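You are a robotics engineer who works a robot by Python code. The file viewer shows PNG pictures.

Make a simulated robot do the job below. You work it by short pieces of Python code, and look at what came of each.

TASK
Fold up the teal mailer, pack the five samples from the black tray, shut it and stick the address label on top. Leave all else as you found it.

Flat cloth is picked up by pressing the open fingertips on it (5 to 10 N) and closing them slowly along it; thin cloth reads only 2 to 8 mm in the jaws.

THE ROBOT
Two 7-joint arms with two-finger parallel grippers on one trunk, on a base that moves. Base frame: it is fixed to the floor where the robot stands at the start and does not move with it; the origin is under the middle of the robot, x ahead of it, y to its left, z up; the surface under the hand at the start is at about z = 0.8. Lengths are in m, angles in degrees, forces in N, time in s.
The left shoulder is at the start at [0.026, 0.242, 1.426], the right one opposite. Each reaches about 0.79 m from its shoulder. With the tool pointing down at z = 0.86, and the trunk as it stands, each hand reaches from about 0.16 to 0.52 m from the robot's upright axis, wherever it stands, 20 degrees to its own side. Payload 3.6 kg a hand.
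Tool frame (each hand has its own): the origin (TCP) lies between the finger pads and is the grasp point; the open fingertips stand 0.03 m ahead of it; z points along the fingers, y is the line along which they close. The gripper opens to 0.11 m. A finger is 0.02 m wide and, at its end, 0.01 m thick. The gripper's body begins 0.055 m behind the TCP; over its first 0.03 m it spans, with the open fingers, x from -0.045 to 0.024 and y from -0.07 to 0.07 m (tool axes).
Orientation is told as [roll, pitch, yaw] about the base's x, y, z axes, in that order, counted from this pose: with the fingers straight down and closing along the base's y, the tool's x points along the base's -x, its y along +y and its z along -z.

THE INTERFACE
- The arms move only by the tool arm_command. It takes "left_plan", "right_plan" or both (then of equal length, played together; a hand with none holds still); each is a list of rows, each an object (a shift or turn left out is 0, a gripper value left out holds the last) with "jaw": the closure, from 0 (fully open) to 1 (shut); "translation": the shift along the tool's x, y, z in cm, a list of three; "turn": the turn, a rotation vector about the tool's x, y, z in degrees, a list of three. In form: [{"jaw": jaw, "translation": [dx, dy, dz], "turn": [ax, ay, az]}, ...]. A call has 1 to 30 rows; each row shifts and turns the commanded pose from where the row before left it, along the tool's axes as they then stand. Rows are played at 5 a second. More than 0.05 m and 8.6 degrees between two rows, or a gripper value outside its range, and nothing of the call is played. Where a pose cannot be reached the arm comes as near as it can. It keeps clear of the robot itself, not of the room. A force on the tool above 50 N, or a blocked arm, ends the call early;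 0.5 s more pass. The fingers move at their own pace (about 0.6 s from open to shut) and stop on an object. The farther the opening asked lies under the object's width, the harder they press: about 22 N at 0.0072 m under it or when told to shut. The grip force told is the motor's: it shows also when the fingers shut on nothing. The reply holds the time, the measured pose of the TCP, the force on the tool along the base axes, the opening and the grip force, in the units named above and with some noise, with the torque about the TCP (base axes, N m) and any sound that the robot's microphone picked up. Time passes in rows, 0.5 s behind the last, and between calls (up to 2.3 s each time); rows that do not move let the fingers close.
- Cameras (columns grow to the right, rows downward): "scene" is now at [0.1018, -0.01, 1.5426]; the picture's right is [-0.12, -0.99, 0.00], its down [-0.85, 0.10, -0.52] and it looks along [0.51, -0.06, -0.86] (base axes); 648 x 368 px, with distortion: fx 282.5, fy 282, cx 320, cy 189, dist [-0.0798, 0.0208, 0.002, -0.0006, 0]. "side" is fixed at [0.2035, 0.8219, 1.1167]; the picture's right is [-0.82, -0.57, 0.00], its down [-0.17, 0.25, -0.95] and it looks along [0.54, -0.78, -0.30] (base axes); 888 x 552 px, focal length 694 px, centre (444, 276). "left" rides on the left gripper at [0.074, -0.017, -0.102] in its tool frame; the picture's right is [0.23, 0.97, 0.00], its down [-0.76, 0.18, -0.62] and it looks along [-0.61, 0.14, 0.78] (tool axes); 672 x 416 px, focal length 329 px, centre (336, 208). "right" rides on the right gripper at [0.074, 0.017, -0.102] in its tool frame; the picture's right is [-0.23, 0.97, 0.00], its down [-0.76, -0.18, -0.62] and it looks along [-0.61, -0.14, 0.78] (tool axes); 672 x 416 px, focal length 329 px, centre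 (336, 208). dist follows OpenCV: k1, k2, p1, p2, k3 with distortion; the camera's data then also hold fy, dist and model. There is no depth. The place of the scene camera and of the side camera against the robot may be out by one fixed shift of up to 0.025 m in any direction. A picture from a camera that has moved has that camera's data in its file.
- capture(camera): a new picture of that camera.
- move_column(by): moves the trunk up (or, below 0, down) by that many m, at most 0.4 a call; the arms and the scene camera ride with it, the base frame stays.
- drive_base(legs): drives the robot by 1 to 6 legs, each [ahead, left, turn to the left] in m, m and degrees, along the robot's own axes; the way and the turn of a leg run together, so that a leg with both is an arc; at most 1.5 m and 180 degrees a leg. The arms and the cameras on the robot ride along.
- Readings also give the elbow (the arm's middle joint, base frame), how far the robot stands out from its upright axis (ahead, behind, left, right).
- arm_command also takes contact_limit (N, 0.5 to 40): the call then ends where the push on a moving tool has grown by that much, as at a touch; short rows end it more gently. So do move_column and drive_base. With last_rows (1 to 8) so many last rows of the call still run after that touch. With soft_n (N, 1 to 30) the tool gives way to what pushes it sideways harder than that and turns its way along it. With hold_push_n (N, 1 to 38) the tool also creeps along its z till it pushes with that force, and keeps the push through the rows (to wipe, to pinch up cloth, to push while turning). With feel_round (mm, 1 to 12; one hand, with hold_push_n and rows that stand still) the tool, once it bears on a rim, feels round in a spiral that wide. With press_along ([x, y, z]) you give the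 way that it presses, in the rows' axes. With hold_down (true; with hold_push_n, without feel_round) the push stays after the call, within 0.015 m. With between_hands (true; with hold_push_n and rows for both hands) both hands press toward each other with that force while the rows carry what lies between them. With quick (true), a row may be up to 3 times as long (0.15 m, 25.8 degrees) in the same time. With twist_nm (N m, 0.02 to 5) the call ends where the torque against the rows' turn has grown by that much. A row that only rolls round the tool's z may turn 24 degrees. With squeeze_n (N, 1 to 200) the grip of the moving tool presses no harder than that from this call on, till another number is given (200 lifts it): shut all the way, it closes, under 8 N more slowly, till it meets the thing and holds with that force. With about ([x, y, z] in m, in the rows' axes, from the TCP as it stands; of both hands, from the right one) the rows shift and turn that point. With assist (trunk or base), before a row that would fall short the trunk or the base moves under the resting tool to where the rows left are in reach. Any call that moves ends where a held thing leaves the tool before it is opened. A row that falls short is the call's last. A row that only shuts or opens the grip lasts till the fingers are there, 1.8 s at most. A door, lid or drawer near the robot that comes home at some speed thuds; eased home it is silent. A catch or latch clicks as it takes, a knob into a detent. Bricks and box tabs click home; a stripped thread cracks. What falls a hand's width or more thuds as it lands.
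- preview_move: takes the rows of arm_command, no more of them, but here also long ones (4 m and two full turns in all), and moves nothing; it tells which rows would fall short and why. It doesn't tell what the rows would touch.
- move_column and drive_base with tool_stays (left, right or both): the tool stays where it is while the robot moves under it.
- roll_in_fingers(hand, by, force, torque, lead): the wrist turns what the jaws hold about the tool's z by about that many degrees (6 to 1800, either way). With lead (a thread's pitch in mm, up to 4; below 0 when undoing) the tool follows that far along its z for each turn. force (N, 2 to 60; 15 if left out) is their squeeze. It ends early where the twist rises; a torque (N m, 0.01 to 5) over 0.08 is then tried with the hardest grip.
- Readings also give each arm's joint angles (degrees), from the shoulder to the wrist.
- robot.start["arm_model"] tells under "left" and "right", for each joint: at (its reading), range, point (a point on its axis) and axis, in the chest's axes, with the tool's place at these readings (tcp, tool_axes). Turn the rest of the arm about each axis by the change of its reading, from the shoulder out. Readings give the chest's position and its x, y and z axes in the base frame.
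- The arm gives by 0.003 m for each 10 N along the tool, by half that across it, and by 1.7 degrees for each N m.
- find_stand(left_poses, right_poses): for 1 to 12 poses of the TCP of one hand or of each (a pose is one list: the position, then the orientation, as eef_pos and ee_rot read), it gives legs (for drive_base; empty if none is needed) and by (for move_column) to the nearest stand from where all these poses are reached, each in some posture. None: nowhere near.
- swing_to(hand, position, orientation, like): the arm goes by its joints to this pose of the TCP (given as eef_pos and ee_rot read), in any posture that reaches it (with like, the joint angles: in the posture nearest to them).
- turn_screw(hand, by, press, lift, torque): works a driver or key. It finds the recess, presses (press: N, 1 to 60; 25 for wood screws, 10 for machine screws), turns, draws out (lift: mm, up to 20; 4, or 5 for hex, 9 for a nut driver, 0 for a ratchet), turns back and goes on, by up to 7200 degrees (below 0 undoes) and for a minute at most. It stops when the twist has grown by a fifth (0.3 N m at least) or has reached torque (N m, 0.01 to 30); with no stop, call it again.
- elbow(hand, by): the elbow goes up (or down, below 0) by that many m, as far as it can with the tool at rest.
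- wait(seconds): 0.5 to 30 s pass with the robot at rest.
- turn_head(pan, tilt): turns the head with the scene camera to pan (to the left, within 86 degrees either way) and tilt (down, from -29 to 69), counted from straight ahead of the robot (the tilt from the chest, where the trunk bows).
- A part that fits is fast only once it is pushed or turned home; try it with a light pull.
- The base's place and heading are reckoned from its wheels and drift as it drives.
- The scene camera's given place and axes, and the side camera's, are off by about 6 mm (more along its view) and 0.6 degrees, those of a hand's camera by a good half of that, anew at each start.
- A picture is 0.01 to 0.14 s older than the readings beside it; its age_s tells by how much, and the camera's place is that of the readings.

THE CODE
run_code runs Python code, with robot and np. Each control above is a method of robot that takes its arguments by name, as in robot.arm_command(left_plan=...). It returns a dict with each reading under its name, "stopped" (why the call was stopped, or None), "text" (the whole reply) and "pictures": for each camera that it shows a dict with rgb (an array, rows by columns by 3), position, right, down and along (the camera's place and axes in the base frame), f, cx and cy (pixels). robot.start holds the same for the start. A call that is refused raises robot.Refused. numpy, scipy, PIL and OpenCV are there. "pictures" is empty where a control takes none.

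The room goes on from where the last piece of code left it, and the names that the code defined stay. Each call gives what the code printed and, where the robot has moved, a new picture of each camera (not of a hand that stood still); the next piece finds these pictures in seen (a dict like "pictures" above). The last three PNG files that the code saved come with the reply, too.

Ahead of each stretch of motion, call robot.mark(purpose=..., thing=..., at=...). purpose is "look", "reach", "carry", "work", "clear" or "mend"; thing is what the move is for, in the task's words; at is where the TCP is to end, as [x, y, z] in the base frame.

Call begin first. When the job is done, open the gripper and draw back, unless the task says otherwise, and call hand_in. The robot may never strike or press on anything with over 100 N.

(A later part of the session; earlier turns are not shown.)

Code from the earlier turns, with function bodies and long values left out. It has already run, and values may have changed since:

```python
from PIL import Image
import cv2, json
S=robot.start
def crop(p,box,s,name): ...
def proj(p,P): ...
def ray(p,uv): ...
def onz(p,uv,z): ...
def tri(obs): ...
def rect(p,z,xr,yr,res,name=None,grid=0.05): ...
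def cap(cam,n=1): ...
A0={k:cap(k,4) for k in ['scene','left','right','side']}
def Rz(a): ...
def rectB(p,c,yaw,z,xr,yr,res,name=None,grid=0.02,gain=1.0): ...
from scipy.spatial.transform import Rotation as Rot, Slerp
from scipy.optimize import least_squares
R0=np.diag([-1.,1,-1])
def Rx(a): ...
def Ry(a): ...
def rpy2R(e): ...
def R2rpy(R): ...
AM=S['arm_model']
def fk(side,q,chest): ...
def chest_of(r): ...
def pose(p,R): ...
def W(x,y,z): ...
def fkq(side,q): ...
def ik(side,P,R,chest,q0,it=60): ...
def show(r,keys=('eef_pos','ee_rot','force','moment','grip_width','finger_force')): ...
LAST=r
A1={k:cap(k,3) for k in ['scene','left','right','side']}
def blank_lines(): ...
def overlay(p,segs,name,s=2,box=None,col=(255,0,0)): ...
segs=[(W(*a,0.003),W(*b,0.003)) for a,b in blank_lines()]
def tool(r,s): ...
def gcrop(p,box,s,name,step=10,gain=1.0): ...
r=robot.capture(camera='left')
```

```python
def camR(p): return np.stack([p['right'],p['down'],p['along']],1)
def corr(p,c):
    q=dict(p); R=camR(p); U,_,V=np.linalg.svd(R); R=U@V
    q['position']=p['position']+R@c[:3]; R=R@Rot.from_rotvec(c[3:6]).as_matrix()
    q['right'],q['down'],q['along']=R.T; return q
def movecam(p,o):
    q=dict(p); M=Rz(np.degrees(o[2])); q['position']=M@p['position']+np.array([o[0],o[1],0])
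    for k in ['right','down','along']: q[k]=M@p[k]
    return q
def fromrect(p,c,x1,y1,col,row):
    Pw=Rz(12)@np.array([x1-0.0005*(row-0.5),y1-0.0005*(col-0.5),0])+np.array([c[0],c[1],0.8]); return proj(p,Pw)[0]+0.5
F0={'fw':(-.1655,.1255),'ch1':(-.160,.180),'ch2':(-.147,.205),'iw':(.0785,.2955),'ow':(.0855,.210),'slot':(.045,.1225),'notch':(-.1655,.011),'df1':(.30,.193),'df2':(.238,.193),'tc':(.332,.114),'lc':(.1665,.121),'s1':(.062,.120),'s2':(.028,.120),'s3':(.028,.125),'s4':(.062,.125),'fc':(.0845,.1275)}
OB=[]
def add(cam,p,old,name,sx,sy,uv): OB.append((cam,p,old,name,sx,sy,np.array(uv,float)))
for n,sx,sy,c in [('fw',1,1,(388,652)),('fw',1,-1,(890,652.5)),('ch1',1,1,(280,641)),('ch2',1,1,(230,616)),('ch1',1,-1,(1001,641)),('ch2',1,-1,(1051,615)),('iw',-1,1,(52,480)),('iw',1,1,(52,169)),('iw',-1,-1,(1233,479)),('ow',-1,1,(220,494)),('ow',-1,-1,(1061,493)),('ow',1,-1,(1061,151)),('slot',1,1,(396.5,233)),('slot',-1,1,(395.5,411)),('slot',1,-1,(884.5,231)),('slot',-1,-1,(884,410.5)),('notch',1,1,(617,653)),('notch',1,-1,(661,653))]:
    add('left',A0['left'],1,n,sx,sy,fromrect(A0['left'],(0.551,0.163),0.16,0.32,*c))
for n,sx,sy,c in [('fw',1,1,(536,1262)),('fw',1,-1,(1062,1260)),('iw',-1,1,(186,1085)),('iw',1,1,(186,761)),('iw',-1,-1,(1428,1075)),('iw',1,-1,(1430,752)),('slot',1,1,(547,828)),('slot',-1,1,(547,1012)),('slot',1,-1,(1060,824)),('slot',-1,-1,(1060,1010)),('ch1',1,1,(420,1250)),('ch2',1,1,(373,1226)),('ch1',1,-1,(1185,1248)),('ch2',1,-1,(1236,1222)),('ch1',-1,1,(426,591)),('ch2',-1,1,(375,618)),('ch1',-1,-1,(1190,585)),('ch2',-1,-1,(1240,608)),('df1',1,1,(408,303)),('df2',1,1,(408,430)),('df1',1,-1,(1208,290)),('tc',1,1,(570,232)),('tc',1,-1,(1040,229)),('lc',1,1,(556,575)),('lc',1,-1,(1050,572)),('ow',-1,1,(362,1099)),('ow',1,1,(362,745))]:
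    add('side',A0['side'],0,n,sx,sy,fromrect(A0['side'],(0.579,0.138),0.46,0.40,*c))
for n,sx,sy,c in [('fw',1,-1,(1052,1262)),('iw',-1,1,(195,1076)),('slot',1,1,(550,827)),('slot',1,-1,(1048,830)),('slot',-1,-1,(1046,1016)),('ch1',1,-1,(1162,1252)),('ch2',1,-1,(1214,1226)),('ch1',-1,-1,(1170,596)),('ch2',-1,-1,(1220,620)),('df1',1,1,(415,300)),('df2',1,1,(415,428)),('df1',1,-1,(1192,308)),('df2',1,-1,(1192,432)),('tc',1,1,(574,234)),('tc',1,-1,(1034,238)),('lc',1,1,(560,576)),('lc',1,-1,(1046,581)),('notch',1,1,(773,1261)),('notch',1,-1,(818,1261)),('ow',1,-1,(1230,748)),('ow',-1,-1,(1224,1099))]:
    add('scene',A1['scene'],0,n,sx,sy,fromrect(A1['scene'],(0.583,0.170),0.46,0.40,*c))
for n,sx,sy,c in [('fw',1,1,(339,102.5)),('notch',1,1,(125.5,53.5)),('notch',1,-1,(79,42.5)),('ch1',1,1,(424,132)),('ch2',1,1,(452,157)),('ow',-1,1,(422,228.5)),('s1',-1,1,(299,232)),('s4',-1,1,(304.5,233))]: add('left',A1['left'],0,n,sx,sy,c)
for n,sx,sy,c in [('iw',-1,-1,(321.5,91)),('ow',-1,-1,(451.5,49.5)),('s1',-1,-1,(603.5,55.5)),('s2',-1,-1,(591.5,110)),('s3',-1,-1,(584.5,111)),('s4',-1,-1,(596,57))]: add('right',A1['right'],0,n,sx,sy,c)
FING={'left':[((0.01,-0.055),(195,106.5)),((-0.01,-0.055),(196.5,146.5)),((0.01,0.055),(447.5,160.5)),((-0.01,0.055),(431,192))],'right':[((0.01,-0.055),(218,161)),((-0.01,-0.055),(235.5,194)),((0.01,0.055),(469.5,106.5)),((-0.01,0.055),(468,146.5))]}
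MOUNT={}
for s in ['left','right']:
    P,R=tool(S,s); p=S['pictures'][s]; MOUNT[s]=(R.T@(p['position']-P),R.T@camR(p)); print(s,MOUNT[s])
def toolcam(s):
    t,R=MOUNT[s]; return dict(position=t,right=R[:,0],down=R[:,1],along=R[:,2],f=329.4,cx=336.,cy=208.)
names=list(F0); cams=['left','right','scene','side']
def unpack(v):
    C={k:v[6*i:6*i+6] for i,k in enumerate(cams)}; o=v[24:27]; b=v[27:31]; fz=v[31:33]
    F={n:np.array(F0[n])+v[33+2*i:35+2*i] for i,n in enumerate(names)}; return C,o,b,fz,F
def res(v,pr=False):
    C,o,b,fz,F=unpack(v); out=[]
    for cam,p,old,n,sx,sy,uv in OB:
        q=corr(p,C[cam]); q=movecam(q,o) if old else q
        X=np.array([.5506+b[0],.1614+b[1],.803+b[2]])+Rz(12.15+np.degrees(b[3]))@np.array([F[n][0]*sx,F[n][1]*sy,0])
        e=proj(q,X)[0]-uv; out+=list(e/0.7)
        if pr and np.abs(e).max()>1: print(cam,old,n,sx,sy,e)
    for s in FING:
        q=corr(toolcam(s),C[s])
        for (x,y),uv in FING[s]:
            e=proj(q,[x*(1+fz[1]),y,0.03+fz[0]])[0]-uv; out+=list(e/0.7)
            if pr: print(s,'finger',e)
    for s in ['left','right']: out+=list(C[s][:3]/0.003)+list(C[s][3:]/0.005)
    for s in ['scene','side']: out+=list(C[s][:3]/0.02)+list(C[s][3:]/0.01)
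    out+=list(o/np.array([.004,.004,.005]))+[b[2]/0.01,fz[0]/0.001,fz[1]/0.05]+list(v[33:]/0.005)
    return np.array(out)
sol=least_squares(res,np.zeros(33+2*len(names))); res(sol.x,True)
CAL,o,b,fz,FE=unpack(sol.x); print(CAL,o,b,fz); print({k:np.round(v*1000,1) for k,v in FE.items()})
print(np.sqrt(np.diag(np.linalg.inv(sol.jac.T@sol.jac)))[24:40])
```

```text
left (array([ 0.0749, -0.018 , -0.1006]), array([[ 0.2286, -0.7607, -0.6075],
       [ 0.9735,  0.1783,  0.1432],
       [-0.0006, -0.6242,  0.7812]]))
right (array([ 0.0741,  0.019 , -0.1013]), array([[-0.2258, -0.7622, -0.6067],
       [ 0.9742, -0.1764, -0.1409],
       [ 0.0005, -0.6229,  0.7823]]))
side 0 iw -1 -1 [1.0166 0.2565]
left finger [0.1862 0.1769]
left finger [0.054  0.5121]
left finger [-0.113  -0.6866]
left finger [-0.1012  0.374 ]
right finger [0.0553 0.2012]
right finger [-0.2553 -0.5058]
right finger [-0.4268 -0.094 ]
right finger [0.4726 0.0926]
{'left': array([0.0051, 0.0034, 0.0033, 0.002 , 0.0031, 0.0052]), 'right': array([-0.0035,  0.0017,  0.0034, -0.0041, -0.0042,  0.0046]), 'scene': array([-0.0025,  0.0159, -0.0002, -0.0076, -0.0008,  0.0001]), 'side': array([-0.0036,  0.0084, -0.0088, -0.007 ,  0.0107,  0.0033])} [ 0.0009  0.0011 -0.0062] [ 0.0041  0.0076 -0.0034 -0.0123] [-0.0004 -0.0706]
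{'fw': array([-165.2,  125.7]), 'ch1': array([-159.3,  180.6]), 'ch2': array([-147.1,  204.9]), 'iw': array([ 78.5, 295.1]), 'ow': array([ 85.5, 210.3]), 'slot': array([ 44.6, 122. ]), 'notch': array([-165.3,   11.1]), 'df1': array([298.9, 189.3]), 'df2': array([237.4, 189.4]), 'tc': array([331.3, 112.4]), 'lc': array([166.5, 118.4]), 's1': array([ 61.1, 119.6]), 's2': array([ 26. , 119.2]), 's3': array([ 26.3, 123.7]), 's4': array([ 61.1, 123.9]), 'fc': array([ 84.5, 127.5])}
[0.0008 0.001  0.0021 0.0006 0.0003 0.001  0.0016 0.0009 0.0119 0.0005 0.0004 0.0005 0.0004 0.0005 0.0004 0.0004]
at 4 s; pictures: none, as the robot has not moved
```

```python
def C(p,cam): return corr(p,CAL[cam])
def capc(cam,n=1): return C(cap(cam,n),cam)
Bc=np.array([.5547,.1690,.797]); Byaw=11.45
def W(x,y=None,z=None):
    v=np.array(x,float) if y is None else np.array([x,y,z],float)
    return Bc+Rz(Byaw)@v
def Binv(P): return Rz(Byaw).T@(np.array(P)-Bc)
def RB(yaw=0,tx=0,ty=0):
    "yaw about the tool, then lean about box x (tx) and box y (ty)"
    return Rz(Byaw)@Ry(ty)@Rx(tx)@Rz(yaw)@R0
CMD={s:tool(LAST,s) for s in ['left','right']}; JAW={'left':0.,'right':0.}
def dense(wps,smooth=0.0,n=40):
    Ps=[];Qs=[];Js=[]
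    for (p0,r0,j0),(p1,r1,j1) in zip(wps[:-1],wps[1:]):
        rv=Rot.from_matrix(r0.T@r1).as_rotvec()
        L=max(np.linalg.norm(p1-p0)/0.002,np.degrees(np.linalg.norm(rv))/0.4,abs(j1-j0)/0.02,1); m=int(np.ceil(L))
        for t in np.arange(m)/m:
            Ps.append(p0+(p1-p0)*t); Qs.append(Rot.from_matrix(r0@Rot.from_rotvec(rv*t).as_matrix()).as_quat()); Js.append(j0+(j1-j0)*t)
    Ps.append(wps[-1][0]);Qs.append(Rot.from_matrix(wps[-1][1]).as_quat());Js.append(wps[-1][2])
    Ps=np.array(Ps);Qs=np.array(Qs);Js=np.array(Js)
    for i in range(1,len(Qs)):
        if Qs[i]@Qs[i-1]<0: Qs[i]*=-1
    k=min(int(smooth/0.002),len(Ps)-2)
    if k>0:
        def sm(A):
            A2=np.vstack([2*A[0]-A[k:0:-1],A,2*A[-1]-A[-2:-k-2:-1]]); w=np.hanning(2*k+3)[1:-1]; w/=w.sum()
            return np.stack([np.convolve(A2[:,i],w,'valid') for i in range(A.shape[1])],1)
        Ps=sm(Ps);Qs=sm(Qs);Qs/=np.linalg.norm(Qs,axis=1)[:,None]
    return Ps,Qs,Js
def timed(wps,step=0.035,ang=7.0,smooth=0.03,n=None,ease=True):
    Ps,Qs,Js=dense(wps,smooth); Rr=Rot.from_quat(Qs)
    d=np.maximum.reduce([np.linalg.norm(np.diff(Ps,axis=0),axis=1)/step,np.degrees((Rr[:-1].inv()*Rr[1:]).magnitude())/ang,np.abs(np.diff(Js))/0.34,np.full(len(Ps)-1,1e-6)])
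    s=np.r_[0,np.cumsum(d)]
    nn=max(1,int(np.ceil(s[-1]+(1.4 if ease and s[-1]>0.8 else 0))))
    if n is not None: nn=max(n,nn)
    w=np.ones(nn)
    if ease and nn>=3:
        w[0]=0.45;w[-1]=0.35
        if nn>=6: w[-2]=0.8
    u=np.cumsum(w)/w.sum()*s[-1]; sl=Slerp(s,Rr); u=np.clip(u,0,s[-1])
    return [(np.array([np.interp(t,s,Ps[:,i]) for i in range(3)]),sl(t).as_matrix(),float(np.interp(t,s,Js))) for t in u]
def torows(start,poses,jaw0):
    P,R=start; rows=[]
    for p,r,j in poses:
        row={'translation':[float(x) for x in R.T@(p-P)*100],'turn':[float(x) for x in np.degrees(Rot.from_matrix(R.T@r).as_rotvec())]}
        if abs(j-jaw0)>1e-6: row['jaw']=float(min(1,max(0,j))); jaw0=j
        rows.append(row); P,R=p,r
    return rows
def fill(s,wps):
    out=[(CMD[s][0],CMD[s][1],JAW[s])]
    for w in wps:
        out.append((np.array(w[0],float) if w[0] is not None else out[-1][0], w[1] if len(w)>1 and w[1] is not None else out[-1][1], w[2] if len(w)>2 and w[2] is not None else out[-1][2]))
    return out
def plan(left=None,right=None,pre=0,post=0,**kw):
    D={s:fill(s,w) for s,w in [('left',left),('right',right)] if w is not None}
    n=max(len(timed(D[s],**kw)) for s in D); kw['n']=n
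    out={s:timed(D[s],**kw) for s in D}
    return {s:[D[s][0]]*pre+v+[v[-1]]*post for s,v in out.items()}
def preview(pl):
    n=len(next(iter(pl.values()))); k=int(np.ceil(n/30))
    a={s+'_plan':torows(CMD[s],(v[::-1][::k])[::-1],JAW[s]) for s,v in pl.items()}
    r=robot.preview_move(**a); print(n,'rows:',r['text']); return r
def state(r=None):
    r=r or LAST
    print('t',r['time'],'stopped:',r['stopped'],'chest',r['chest position'])
    for s in ['left','right']:
        P,R=tool(r,s); M=Rz(Byaw).T
        print(f" {s:5s} B={np.round(Binv(P)*1000,1)} rpy={np.round(R2rpy(M@R),1)} F={np.round(M@np.array(r[s+'_force']),1)} M={np.round(M@np.array(r[s+'_moment']),2)} w={r[s+'_grip_width']} g={r[s+'_finger_force']} err={np.round(M@(P-CMD[s][0])*1000,1)} q={np.round(r[s+'_joint angles']).astype(int)}")
    for l in r['text'].split('\n'):
        if not any(l.startswith(k) for k in ['time','left_','right_','trunk','robot x','stands','chest','head pan']): print('  >',l)
def run(pl,quiet=False,**kw):
    global LAST
    n=len(next(iter(pl.values()))); k=int(np.ceil(n/30)); m=int(np.ceil(n/k))
    for i in range(0,n,m):
        a={s+'_plan':torows(CMD[s],v[i:i+m],JAW[s]) for s,v in pl.items()}
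        r=robot.arm_command(**a,**kw); LAST=r
        for s,v in pl.items():
            e=v[i:i+m][-1]; CMD[s]=(e[0],e[1]); JAW[s]=e[2]
        if r['stopped']: break
    if not quiet or r['stopped']: state(r)
    if r['stopped'] or 'hold_push_n' in kw or 'soft_n' in kw:
        for s in pl: CMD[s]=tool(r,s)
    return r
def sync(*ss):
    for s in ss or ['left','right']: CMD[s]=tool(LAST,s)
def mark(purpose,thing,at): robot.mark(purpose=purpose,thing=thing,at=[float(x) for x in at])
def tipto(p,R,off): return np.array(p)-R@np.array(off)   # TCP such that tool point off lies at p
DR=0.14
Rr=RB(90,0,-15)
print(Rz(Byaw).T@Rr)
pr=tipto(W(-.1653-DR-0.012,-0.085,0.025),Rr,[0,0.055,0.03])
pl=plan(left=[(W(-0.02,0.05,0.07),RB()),(W(0.0,0.05,0.040),RB())],right=[(W(-0.2,-0.2,0.11),RB(60,0,-10)),(pr,Rr)])
preview(pl); print(Binv(pr))
```

```text
[[-0.     -0.9659  0.2588]
 [-1.      0.      0.    ]
 [-0.     -0.2588 -0.9659]]
15 rows: right hand would fall short: row 1, 2, 3, 4, 5, 6, 7, 8, 9, 10 (row 1: the arm would meet the robot's body; short by 0.007 m and 3.0 degrees; another posture of the arm reaches the last pose; with assist the robot looks for a place from which the rows are in reach)
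[-0.2719 -0.085   0.0682]
at 4 s; pictures: scene, side
```

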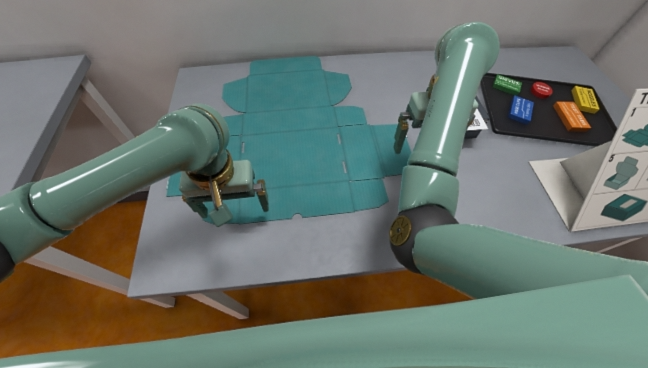

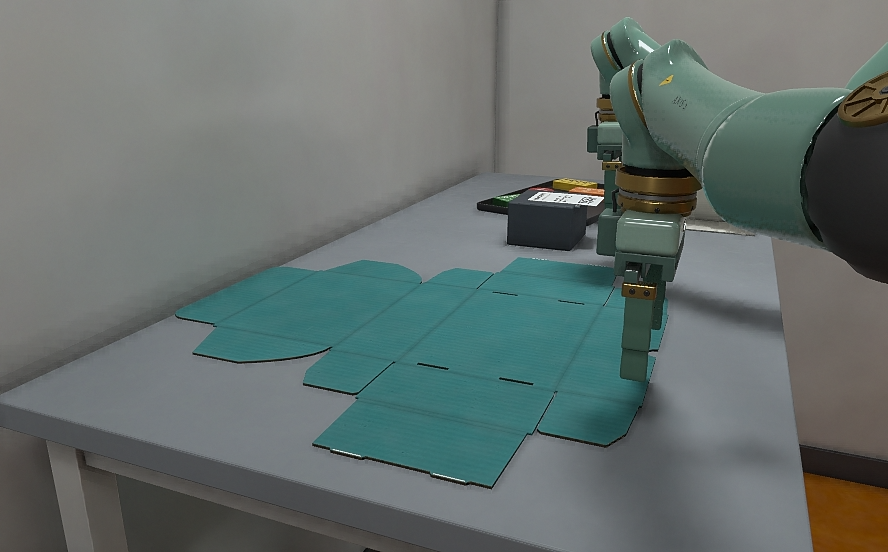

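```python
ch=chest_of(LAST)
pr2=pr+np.array([0,0,0.04])
q,e,el=ik('right',pr2,Rr,ch,[30,35,-50,110,90,118,20]); print(q,e,Binv(el))
for seed in [[20,35,-40,120,90,120,0],[20,45,-50,120,80,110,0],[20,25,-30,120,80,130,0]]:
    q_,e,el=ik('right',pr2,Rr,ch,seed); print(np.round(q_),e,Binv(el))
qn=np.array(LAST['right_joint angles'])
for t in np.linspace(0,1,9):
    P,R,pts=fk('right',qn+(q-qn)*t,ch); print(np.round(Binv(P),3),np.round(R2rpy(Rz(-Byaw)@R)),np.round(Binv(pts[3]),3))
```

```text
[  0.068    1.6546 -42.3493 133.9825  96.0616 159.1277  54.9264] 4.152711571343359e-05 [-0.5045 -0.2445  0.1344]
[ -0.   1. -42. 134.  96. 159.  55.] 5.7989933113484264e-05 [-0.5062 -0.2426  0.1345]
[ -0.   1. -42. 134.  96. 159.  55.] 5.175107503739606e-05 [-0.5053 -0.2436  0.1345]
[ -0.   1. -42. 134.  96. 159.  55.] 3.1780250277182866e-05 [-0.5058 -0.2431  0.1345]
[-0.075 -0.28   0.119] [-0.  3.  0.] [-0.314 -0.17   0.207]
[-0.08  -0.277  0.125] [-5.  0.  9.] [-0.332 -0.179  0.191]
[-0.088 -0.265  0.129] [-10.  -1.  18.] [-0.352 -0.188  0.177]
[-0.1   -0.244  0.13 ] [-14.  -1.  28.] [-0.374 -0.197  0.165]
[-0.118 -0.217  0.128] [-17.  -0.  40.] [-0.397 -0.206  0.154]
[-0.144 -0.185  0.123] [-18.   1.  52.] [-0.422 -0.215  0.145]
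[-0.178 -0.151  0.117] [-18.   1.  64.] [-0.449 -0.225  0.139]
[-0.22  -0.117  0.111] [-17.   1.  77.] [-0.476 -0.234  0.135]
[-0.272 -0.085  0.108] [-15.   0.  90.] [-0.504 -0.244  0.134]
at 4 s; pictures: none, as the robot has not moved
```

```python
def ik2(side,P,R,chest,q0,q2=None,w=0.002):
    cp,cR=chest; Pt=cR.T@(P-cp); Rt=cR.T@R; lim=AM[side]['_lim']
    def f(q):
        p,Rr_,_,_=fkq(side,q)
        return np.r_[(Pt-p)*100,20*Rot.from_matrix(Rt@Rr_.T).as_rotvec(),(q-q0)*1e-4,0 if q2 is None else (q[1]-q2)*w]
    s=least_squares(f,np.clip(q0,lim[:,0]+2.1,lim[:,1]-2.1),bounds=(lim[:,0]+2,lim[:,1]-2)); 
    return s.x,np.linalg.norm(s.fun[:6])/100,fk(side,s.x,chest)[2][3]
for q2 in [10,20,30,40]:
    q,e,el=ik2('right',pr2,Rr,ch,np.array([10,q2,-50,134,60,130,30.]),q2); print(np.round(q),round(e,4),Binv(el))
q,e,el=ik2('right',pr2,Rr,ch,np.array([10,25,-50,134,60,130,30.]),25); qT=q
for t in np.linspace(0,1,9):
    P,R,pts=fk('right',qn+(q-qn)*t,ch); print(np.round(Binv(P),3),np.round(R2rpy(Rz(-Byaw)@R)),np.round(Binv(pts[3]),3))
```

```text
[  2.   4. -44. 134.  97. 162.  56.] 0.0 [-0.4918 -0.2578  0.1341]
[  2.   4. -44. 134.  97. 162.  56.] 0.0 [-0.4918 -0.2578  0.1341]
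[  3.   4. -44. 134.  97. 162.  56.] 0.0 [-0.4918 -0.2579  0.1341]
[  3.   4. -44. 134.  97. 162.  56.] 0.0 [-0.4917 -0.2579  0.1341]
[-0.075 -0.28   0.119] [-0.  3.  0.] [-0.314 -0.17   0.207]
[-0.078 -0.278  0.128] [-6. -0.  8.] [-0.33  -0.181  0.192]
[-0.084 -0.265  0.134] [-11.  -2.  18.] [-0.349 -0.191  0.178]
[-0.095 -0.244  0.136] [-15.  -2.  28.] [-0.369 -0.202  0.166]
[-0.112 -0.216  0.135] [-18.  -2.  39.] [-0.391 -0.213  0.155]
[-0.138 -0.184  0.129] [-19.  -0.  51.] [-0.414 -0.223  0.146]
[-0.173 -0.149  0.122] [-19.   1.  64.] [-0.439 -0.235  0.14 ]
[-0.218 -0.116  0.114] [-18.   1.  77.] [-0.465 -0.246  0.136]
[-0.272 -0.085  0.108] [-15.  -0.  90.] [-0.492 -0.258  0.134]
at 4 s; pictures: none, as the robot has not moved
```

```python
sols=[]
for q5 in [-120,-60,0,60,120]:
  for q6 in [-120,120]:
    for q7 in [-90,0,90]:
      q,e,el=ik2('right',pr2,Rr,ch,np.array([40,45,-80,134,q5,q6,q7*1.]),45)
      if e<1e-3 and not any(np.abs(q-s).max()<5 for s in sols): sols.append(q); print(np.round(q),Binv(el))
for q in sols:
  print('---',np.round(q))
  for t in np.linspace(0,1,7):
    P,R,pts=fk('right',qn+(q-qn)*t,ch); print(np.round(Binv(P),3),np.round(R2rpy(Rz(-Byaw)@R)),np.round(Binv(pts[3]),3))
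```

```text
[   2.    4.  -44.  134.   61. -162.   21.] [-0.4919 -0.2577  0.1341]
[  91.   16. -123.  134. -160.   94. -170.] [-0.191  -0.3174  0.4051]
[  54.   27.  -90.  134.   83. -132.   58.] [-0.2764 -0.3685  0.2539]
[  3.   4. -44. 134.  97. 162.  56.] [-0.4917 -0.2579  0.1341]
[ 50.  27. -87. 134. 162. 135. 136.] [-0.2887 -0.3681  0.2406]
--- [   2.    4.  -44.  134.   61. -162.   21.]
[-0.075 -0.28   0.119] [-0.  3.  0.] [-0.314 -0.17   0.207]
[-0.07  -0.412  0.218] [-52.  31.  28.] [-0.336 -0.184  0.187]
[-0.014 -0.363  0.384] [-141.   65.  -14.] [-0.362 -0.198  0.17 ]
[-0.008 -0.155  0.436] [135.  25. -59.] [-0.391 -0.212  0.155]
[-0.096  0.021  0.325] [ 96. -27. -36.] [-0.422 -0.227  0.144]
[-0.215  0.028  0.168] [ 24. -42.  38.] [-0.456 -0.242  0.137]
[-0.272 -0.085  0.108] [-15.  -0.  90.] [-0.492 -0.258  0.134]
--- [  91.   16. -123.  134. -160.   94. -170.]
[-0.075 -0.28   0.119] [-0.  3.  0.] [-0.314 -0.17   0.207]
[-0.076 -0.35   0.34 ] [-52.  27.  18.] [-0.274 -0.188  0.236]
[-0.202 -0.269  0.536] [-102.   48.  -31.] [-0.243 -0.206  0.268]
[-0.369 -0.116  0.526] [-101.   50.  -68.] [-0.22  -0.227  0.301]
[-0.431 -0.03   0.349] [-31.  56. -22.] [-0.203 -0.252  0.334]
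[-0.366 -0.039  0.18 ] [ 4. 20. 34.] [-0.193 -0.282  0.369]
[-0.272 -0.085  0.108] [-15.  -0.  90.] [-0.191 -0.317  0.405]
--- [  54.   27.  -90.  134.   83. -132.   58.]
[-0.075 -0.28   0.119] [-0.  3.  0.] [-0.314 -0.17   0.207]
[-0.021 -0.386  0.297] [-59.  15.  27.] [-0.297 -0.2    0.211]
[ 0.001 -0.292  0.531] [-129.   36.   14.] [-0.283 -0.231  0.218]
[-0.075 -0.047  0.598] [156.  19. -15.] [-0.275 -0.262  0.225]
[-0.2    0.118  0.436] [102. -19.  -6.] [-0.271 -0.296  0.233]
[-0.278  0.072  0.211] [ 33. -32.  46.] [-0.271 -0.331  0.242]
[-0.272 -0.085  0.108] [-15.  -0.  90.] [-0.276 -0.368  0.254]
--- [  3.   4. -44. 134.  97. 162.  56.]
[-0.075 -0.28   0.119] [-0.  3.  0.] [-0.314 -0.17   0.207]
[-0.079 -0.274  0.13 ] [-7. -1. 11.] [-0.336 -0.184  0.187]
[-0.09  -0.252  0.136] [-13.  -2.  24.] [-0.362 -0.198  0.17 ]
[-0.112 -0.216  0.135] [-18.  -2.  39.] [-0.391 -0.213  0.155]
[-0.148 -0.172  0.127] [-19.   0.  55.] [-0.422 -0.227  0.144]
[-0.202 -0.127  0.116] [-18.   1.  72.] [-0.456 -0.242  0.137]
[-0.272 -0.085  0.108] [-15.  -0.  90.] [-0.492 -0.258  0.134]
--- [ 50.  27. -87. 134. 162. 135. 136.]
[-0.075 -0.28   0.119] [-0.  3.  0.] [-0.314 -0.17   0.207]
[-0.022 -0.257  0.205] [-10. -14.  11.] [-0.299 -0.2    0.209]
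[-0.006 -0.2    0.265] [-22. -24.  28.] [-0.289 -0.231  0.213]
[-0.028 -0.128  0.28 ] [-31. -25.  48.] [-0.282 -0.263  0.218]
[-0.083 -0.07   0.246] [-34. -20.  66.] [-0.28  -0.296  0.224]
[-0.166 -0.052  0.179] [-29. -10.  80.] [-0.282 -0.331  0.231]
[-0.272 -0.085  0.108] [-15.  -0.  90.] [-0.289 -0.368  0.241]
at 4 s; pictures: none, as the robot has not moved
```

```python
best=[]
for pos in [(-0.27,-0.12,0.15),(-0.25,-0.2,0.16),(-0.2,-0.22,0.2),(-0.22,-0.16,0.2)]:
  for ty in [-15,-35]:
    Rt=RB(90,0,ty); q,e,el=ik2('right',W(pos),Rt,ch,np.array([54,27,-90,130,83,-125,30.]),27)
    a=fk('right',qn,ch)[0]; b_=W(pos); dev=0; ymax=-1; zmin=1
    for t in np.linspace(0,1,21):
        P=fk('right',qn+(q-qn)*t,ch)[0]; u=np.clip((P-a)@(b_-a)/((b_-a)@(b_-a)),0,1); dev=max(dev,np.linalg.norm(P-a-u*(b_-a))); ymax=max(ymax,Binv(P)[1])
    print(pos,ty,np.round(q),round(e,4),round(dev,3),round(ymax,3))
pos=W(-0.25,-0.15,0.15); Rt=RB(90,0,-15); q,e,el=ik2('right',pos,Rt,ch,np.array([54,27,-90,130,83,-125,30.]),27)
mark('reach','teal mailer',pos)
try:
    r=robot.swing_to(hand='right',position=[float(x) for x in pos],orientation=[float(x) for x in R2rpy(Rt)],like=[float(x) for x in q]); LAST=r; sync('right'); state()
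except robot.Refused as ex: print('refused',ex)
```

```text
(-0.27, -0.12, 0.15) -15 [  39.   29.  -68.  142.  105. -162.   67.] 0.0016 0.466 0.066
(-0.27, -0.12, 0.15) -35 [  47.   28.  -91.  142.   78. -161.   76.] 0.0203 0.482 0.114
(-0.25, -0.2, 0.16) -15 [  24.   36.  -41.  142.  107. -162.   45.] 0.0183 0.418 -0.027
(-0.25, -0.2, 0.16) -35 [  20.   37.  -54.  142.   55. -137.   24.] 0.0502 0.405 -0.014
(-0.2, -0.22, 0.2) -15 [  32.   40.  -35.  141.  118. -162.   43.] 0.0 0.413 -0.053
(-0.2, -0.22, 0.2) -35 [  18.   28.  -27.  142.   75. -149.   12.] 0.036 0.374 -0.076
(-0.22, -0.16, 0.2) -15 [  46.   35.  -55.  142.  119. -162.   61.] 0.0 0.451 0.018
(-0.22, -0.16, 0.2) -35 [  43.   32.  -64.  142.   92. -162.   58.] 0.0332 0.436 0.047
t 12.0 stopped: None chest [0.0519, 0.0535, 1.2485]
 left  B=[-161.2  119.3   85.7] rpy=[0.  0.1 0.2] F=[-0.2  0.2  0.2] M=[ 0.    0.   -0.03] w=0.11 g=0.0 err=[ 2.1  0.3 -0.8] q=[  51   33  -69  110   94 -118  108]
 right B=[-249.  -149.4  150.4] rpy=[-14.8  -0.1  89.7] F=[ 0.3 -0.1  0.3] M=[-0.01  0.01  0.  ] w=0.1099 g=0.1 err=[0. 0. 0.] q=[  34   34  -59  142   98 -155   52]
at 12 s; pictures: scene, right, side
```

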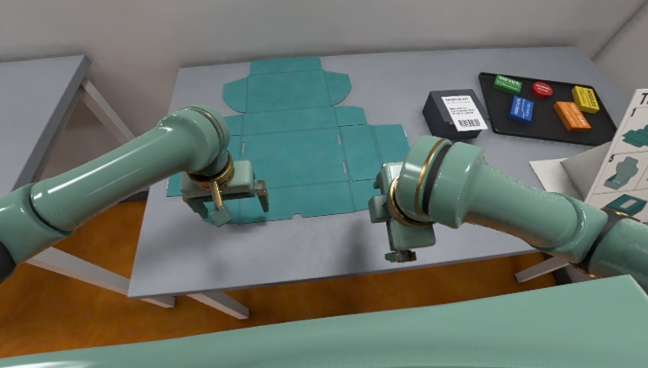

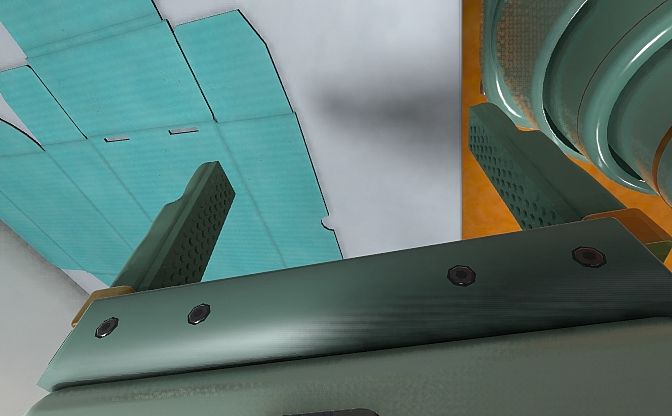

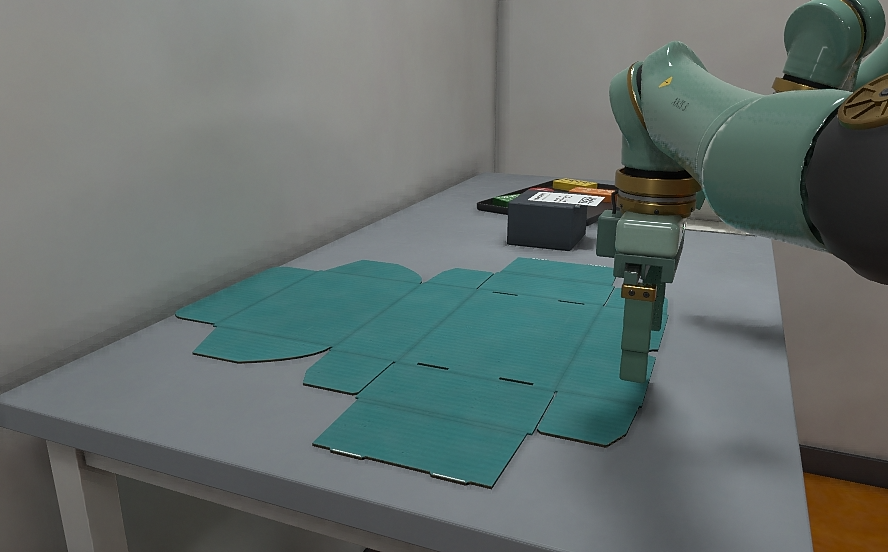

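```python
sync('left')
Rr=RB(90,0,-12)
pr=tipto(W(-.1653-DR-0.014,-0.085,0.02),Rr,[0,0.055,0.03])
pl=plan(left=[(W(-0.02,0.055,0.065),RB()),(W(0.0,0.05,0.040),RB())],right=[(pr,Rr)])
r=robot.preview_move(**{s+'_plan':torows(CMD[s],v,JAW[s]) for s,v in pl.items()}); print(r['text'],r.keys())
def ok(pl):
    n=len(next(iter(pl.values()))); k=int(np.ceil(n/30))
    r=robot.preview_move(**{s+'_plan':torows(CMD[s],(v[::-1][::k])[::-1],JAW[s]) for s,v in pl.items()})
    good='short' not in r['text'] or 'no row' in r['text'].lower()
    print(n,'rows:',r['text']); return good
if 'would fall short' not in r['text']:
    mark('reach','teal mailer',W(0,0.05,0.04)); run(pl)
```

```text
every row is in reach dict_keys(['stopped', 'text', 'every row is in reach', 'pictures'])
t 14.5 stopped: None chest [0.052, 0.0535, 1.2483]
 left  B=[-1.1 50.7 38.7] rpy=[0.  0.1 0.2] F=[ 0.4 -0.8 -0.2] M=[0. 0. 0.] w=0.11 g=0.1 err=[-1.1  0.7 -1.3] q=[  61    3  -64   49   80 -100   71]
 right B=[-273.   -86.1   60.1] rpy=[-12.1   0.3  90. ] F=[ 0.2  0.9 -0.5] M=[ 0.01  0.02 -0.01] w=0.1099 g=0.0 err=[-1.3 -1.1 -0.7] q=[  28   24  -71  127   68 -135   37]
  > left joints allow a turn about the tool's z of: [240.0, -100.0]
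  > right joints allow a turn about the tool's z of: [150.0, -230.0]
at 15 s; pictures: scene, right, left, side
```

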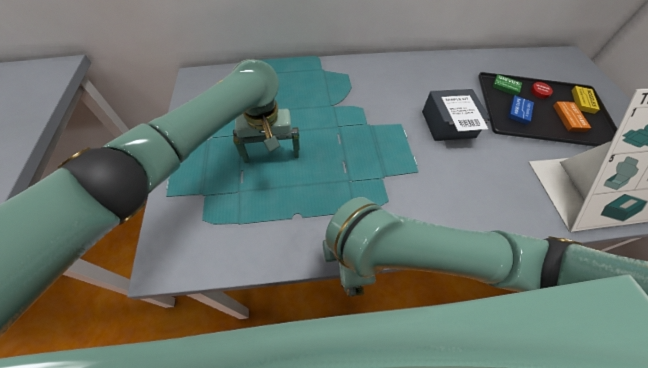

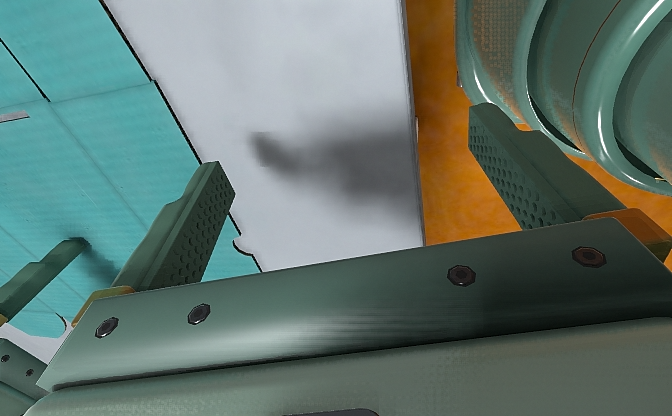

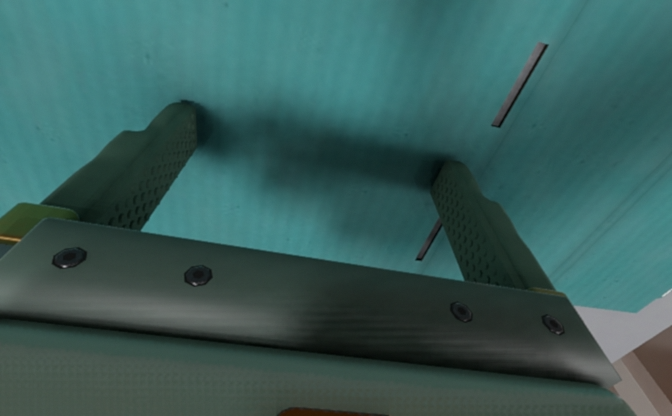

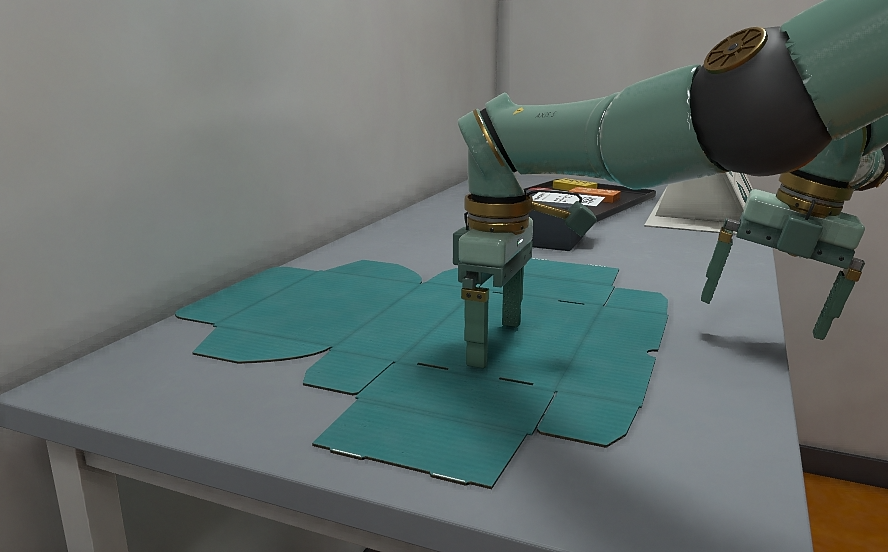

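```python
P,R=CMD['left']; Pe=P+Rz(Byaw)@np.array([-DR,0,0])
mark('carry','teal mailer',Pe-np.array([0,0,0.007]))
pl=plan(left=[(Pe,R)],pre=6,post=1,step=0.015,smooth=0)
r=run(pl,hold_push_n=7)
```

```text
t 18.3 stopped: None chest [0.0518, 0.0534, 1.2483]
 left  B=[-140.4   48.8   35.1] rpy=[ 0.  -0.2  0.4] F=[ 1.5 -0.4  5.8] M=[ 0.05 -0.   -0.01] w=0.1099 g=0.2 err=[-0.4 -1.2 -4.9] q=[  48   18  -70   93   83 -114  102]
 right B=[-273.2  -86.2   60.1] rpy=[-12.1   0.3  90. ] F=[ 0.1 -0.6  0.1] M=[-0.02  0.02 -0.02] w=0.1099 g=0.1 err=[-1.5 -1.2 -0.7] q=[  28   24  -71  127   68 -135   37]
  > left joints allow a turn about the tool's z of: [270.0, -70.0]
at 18 s; pictures: scene, left, side
```

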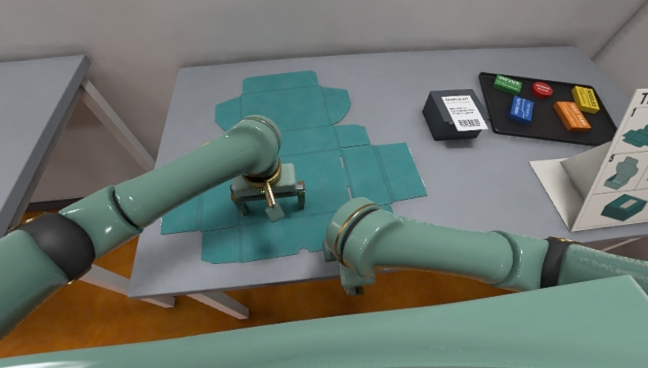

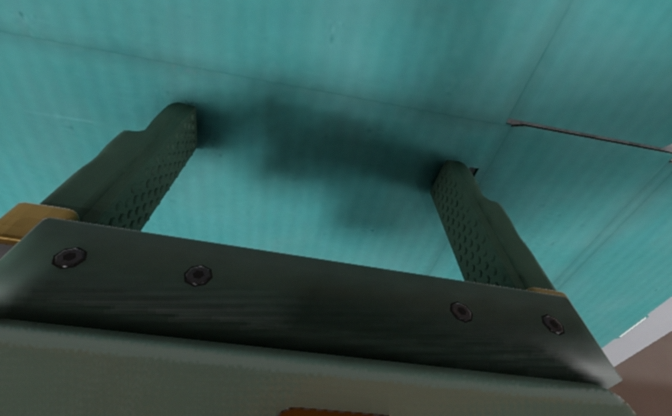

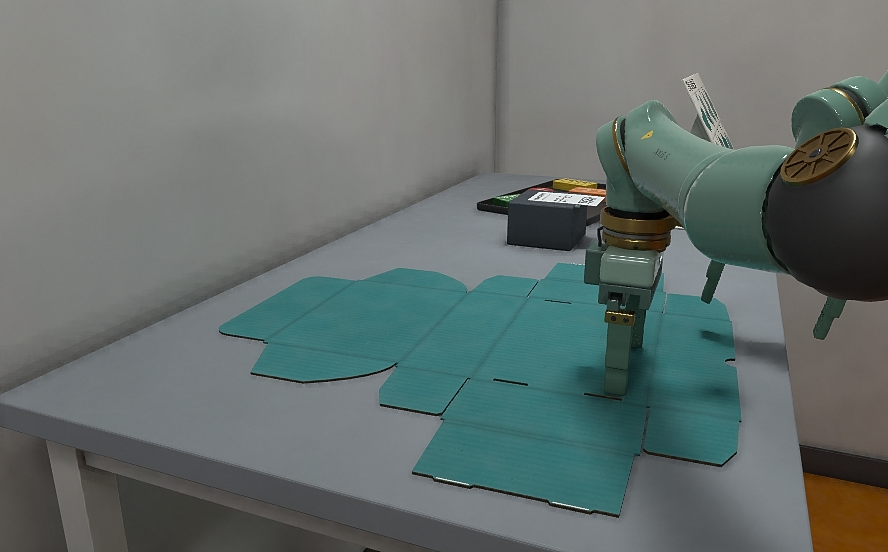

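```python
ZT=0.7995; TH=0.003
def outline():
    O=[]
    for s in [1,-1]:
        pts=[[(-.1653,s*.013),(-.1653,s*.124)],[(-.163,s*.13),(-.1593,s*.1806),(-.1471,s*.2049),(-.092,s*.2049)],[(-.0815,s*.218),(-.0785,s*.2951)],[(-.076,s*.2951),(-.064,s*.2951)],[(-.025,s*.2951),(.025,s*.2951)],[(.064,s*.2951),(.076,s*.2951)],[(.0785,s*.2951),(.0815,s*.218)],[(.092,s*.2049),(.1471,s*.2049),(.1593,s*.1806)],[(.2374,s*.1894),(.2989,s*.1894)],[(.335,s*.1124),(.385,s*.1124)]]
        for pl_ in pts:
            for a,b_ in zip(pl_[:-1],pl_[1:]): O.append((np.array(a),np.array(b_),s))
    return O
def teal(rgb):
    f=rgb.astype(np.float32); return (f[...,1]+f[...,2]-2*f[...,0])/(f.sum(2)+60)
from scipy.ndimage import map_coordinates
def fit_flat(pics,c,yaw,z=None,its=(12,5,3),keep=lambda x,y:True):
    z=ZT+TH if z is None else z; v=np.array([c[0],c[1],yaw],float); T=[teal(p['rgb']) for p in pics]
    def w(v,pt): return np.array([v[0],v[1],z])+Rz(v[2])@np.array([pt[0],pt[1],0])
    for rad in its:
        M=[]
        for k,(p,t) in enumerate(zip(pics,T)):
            for a,b_,s in outline():
                d=(b_-a)/np.linalg.norm(b_-a); nrm=s*np.array([-d[1],d[0]])
                for u in np.linspace(0.12,0.88,max(2,int(np.linalg.norm(b_-a)/0.012))):
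                    pt=a+(b_-a)*u
                    if not keep(*pt): continue
                    uv,uv2,uv3=proj(p,[w(v,pt),w(v,pt+d*.002),w(v,pt+nrm*.002)])
                    if not(15<uv[0]<t.shape[1]-15 and 15<uv[1]<t.shape[0]-15): continue
                    e=uv2-uv; n=np.array([-e[1],e[0]])/np.linalg.norm(e); n*=np.sign(n@(uv3-uv))
                    ts=np.arange(-rad-2,rad+2.01,0.25); prof=map_coordinates(t,[uv[1]-.5+ts*n[1],uv[0]-.5+ts*n[0]],order=1)
                    g=prof[:-8]-prof[8:]; i=g.argmax()
                    if g[i]>0.12 and prof[0]>0.2 and prof[-1]<0.12: M.append((k,pt,uv+ts[i+4]*n,n))
        f=lambda v:np.array([(proj(pics[k],w(v,pt))[0]-q)@n for k,pt,q,n in M])
        s_=least_squares(f,v,loss='soft_l1',f_scale=0.7,x_scale=[.001,.001,.3]); v=s_.x
    print('fit',v,'n',len(M),'rms',np.sqrt(np.mean(s_.fun**2)).round(2)); return v
A2={k:capc(k,2) for k in ['scene','left','right','side']}
c0=W(-0.085,0,0)
for k in A2:
    try: print(k,end=' '); v=fit_flat([A2[k]],c0,Byaw,z=0.7996); print('   ',Binv([v[0],v[1],0.8]))
    except Exception as ex: print(ex)
segs=[(W(a[0]-0.085,a[1],0.0026),W(b_[0]-0.085,b_[1],0.0026)) for a,b_ in blank_lines()]
overlay(A2['left'],segs,'a.png');overlay(A2['right'],segs,'b.png');overlay(A2['side'],segs,'c.png',s=1.5)
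```

```text
scene fit [ 0.4767  0.1548 14.2945] n 74 rms 0.27
    [-0.0792  0.0015  0.003 ]
left fit [0.4664 0.1683 4.997 ] n 2 rms 0.0
    [-0.0867  0.0168  0.003 ]
right fit [ 0.4751  0.1683 13.8055] n 12 rms 0.94
    [-0.0781  0.0151  0.003 ]
side fit [ 0.4764  0.1556 14.2107] n 98 rms 0.51
    [-0.0794  0.0024  0.003 ]
at 18 s; pictures: a.png, b.png, c.png
```

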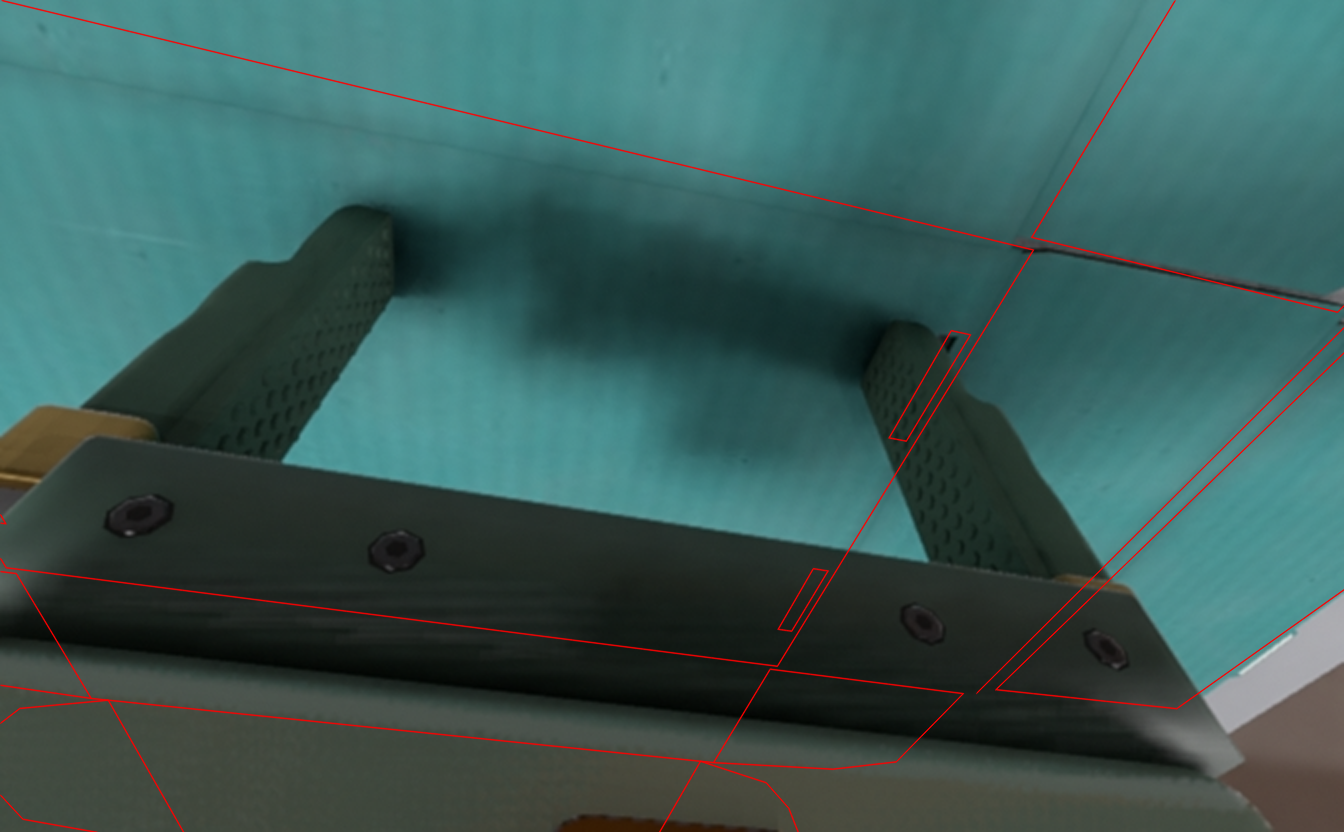

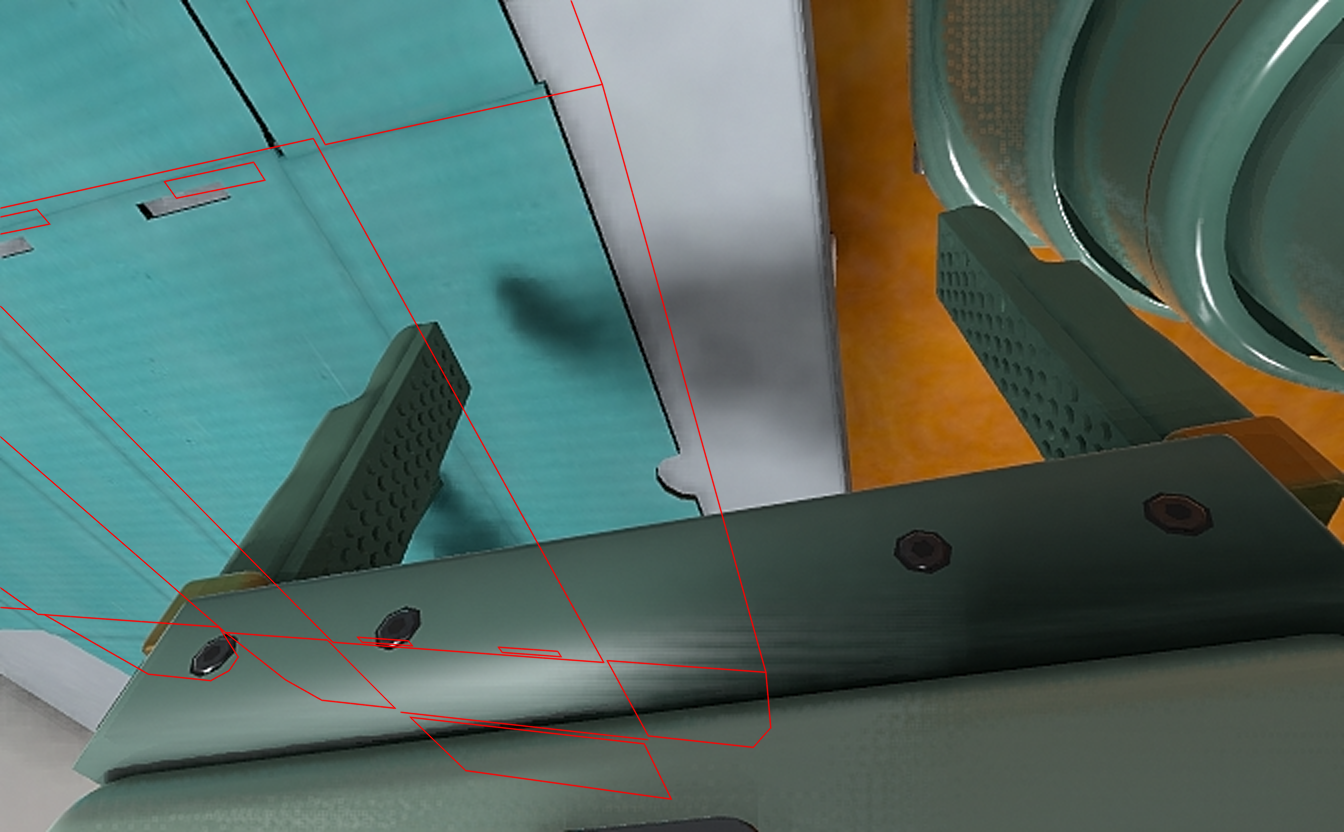

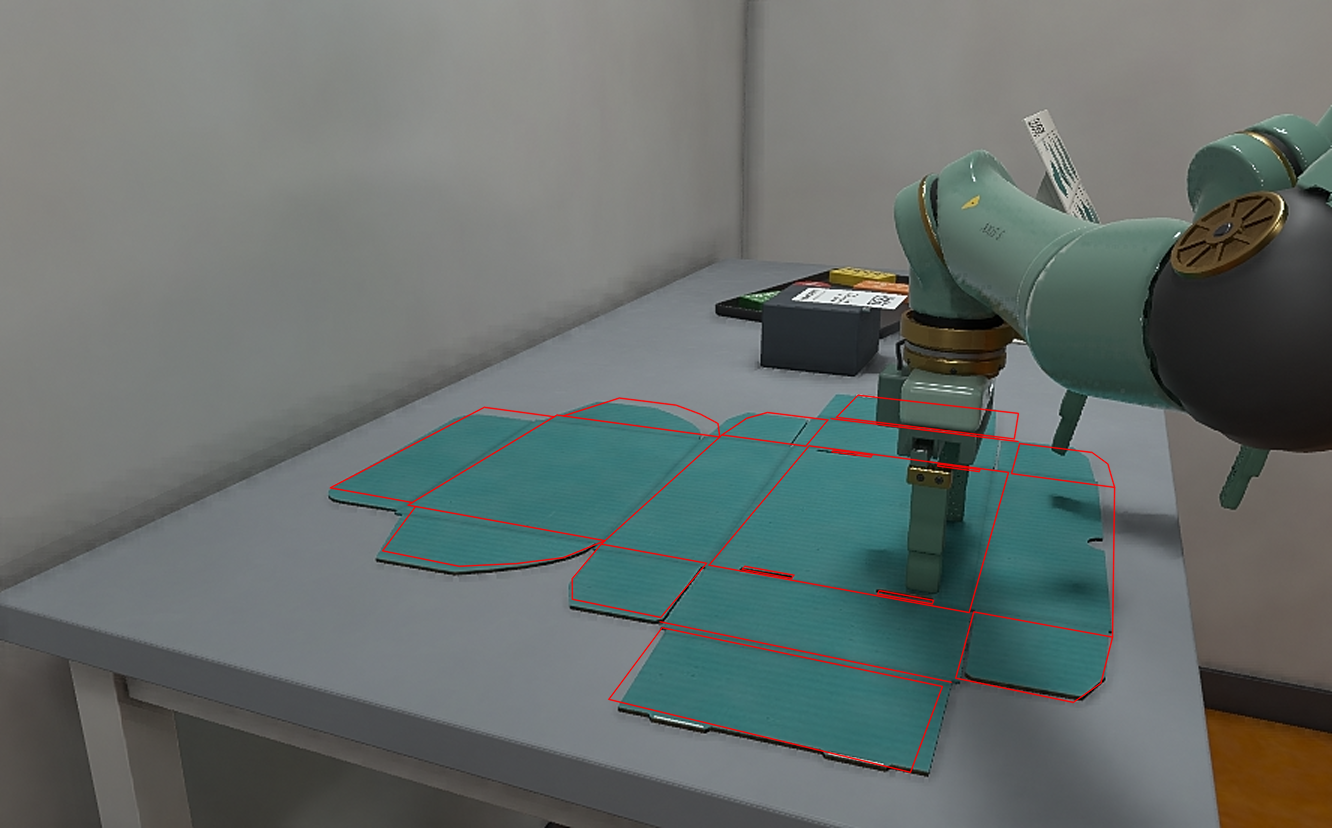

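```python
Tc,Tyaw=Bc.copy(),Byaw          # table frame (the blank's first place)
def WT(x,y,z): return Tc+Rz(Tyaw)@np.array([x,y,z])
Bc=np.array([0.4765,0.1552,0.797]); Byaw=14.25
P,R=CMD['left']
mark('mend','teal mailer',W(0.012,0.048,0.036))
run(plan(left=[(P+[0,0,0.010],None),(W(0.012,0.048,0.045),RB()),(W(0.012,0.048,0.0365),RB())],step=0.025,smooth=0.01),quiet=True)
Bc=WT(-0.140,0.0,0); Byaw=Tyaw
mark('carry','teal mailer',W(0.012,0.048,0.035))
r=run(plan(left=[(W(0.012,0.048,0.0365),RB())],pre=6,post=2,step=0.007,smooth=0),hold_push_n=12,hold_down=True)
A3={k:capc(k,2) for k in ['scene','side']}
for k in A3: v=fit_flat([A3[k]],Bc,Byaw,z=0.7996); print('   ',Binv([v[0],v[1],0.8]))
```

```text
t 23.4 stopped: None chest [0.0515, 0.0534, 1.2483]
 left  B=[12.6 49.4 35.9] rpy=[ 0.   0.  -0.3] F=[ 1.3  1.6 12.4] M=[ 0.04 -0.02  0.03] w=0.1097 g=0.1 err=[ 0.6  1.4 -0.6] q=[  49   17  -69   90   83 -113   99]
 right B=[-133.5  -85.6   60.8] rpy=[-12.1   0.3  90. ] F=[-0.1  0.6 -0.5] M=[ 0.02 -0.04  0.  ] w=0.1099 g=0.0 err=[-1.8 -0.6  0. ] q=[  28   24  -71  127   68 -135   37]
  > left joints allow a turn about the tool's z of: [270.0, -70.0]
fit [ 0.4311  0.1433 16.2513] n 76 rms 1.07
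    [ 0.0138 -0.0007  0.003 ]
fit [ 0.4317  0.1444 16.0844] n 96 rms 0.7
    [0.0146 0.0003 0.003 ]
at 23 s; pictures: scene, left, side
```

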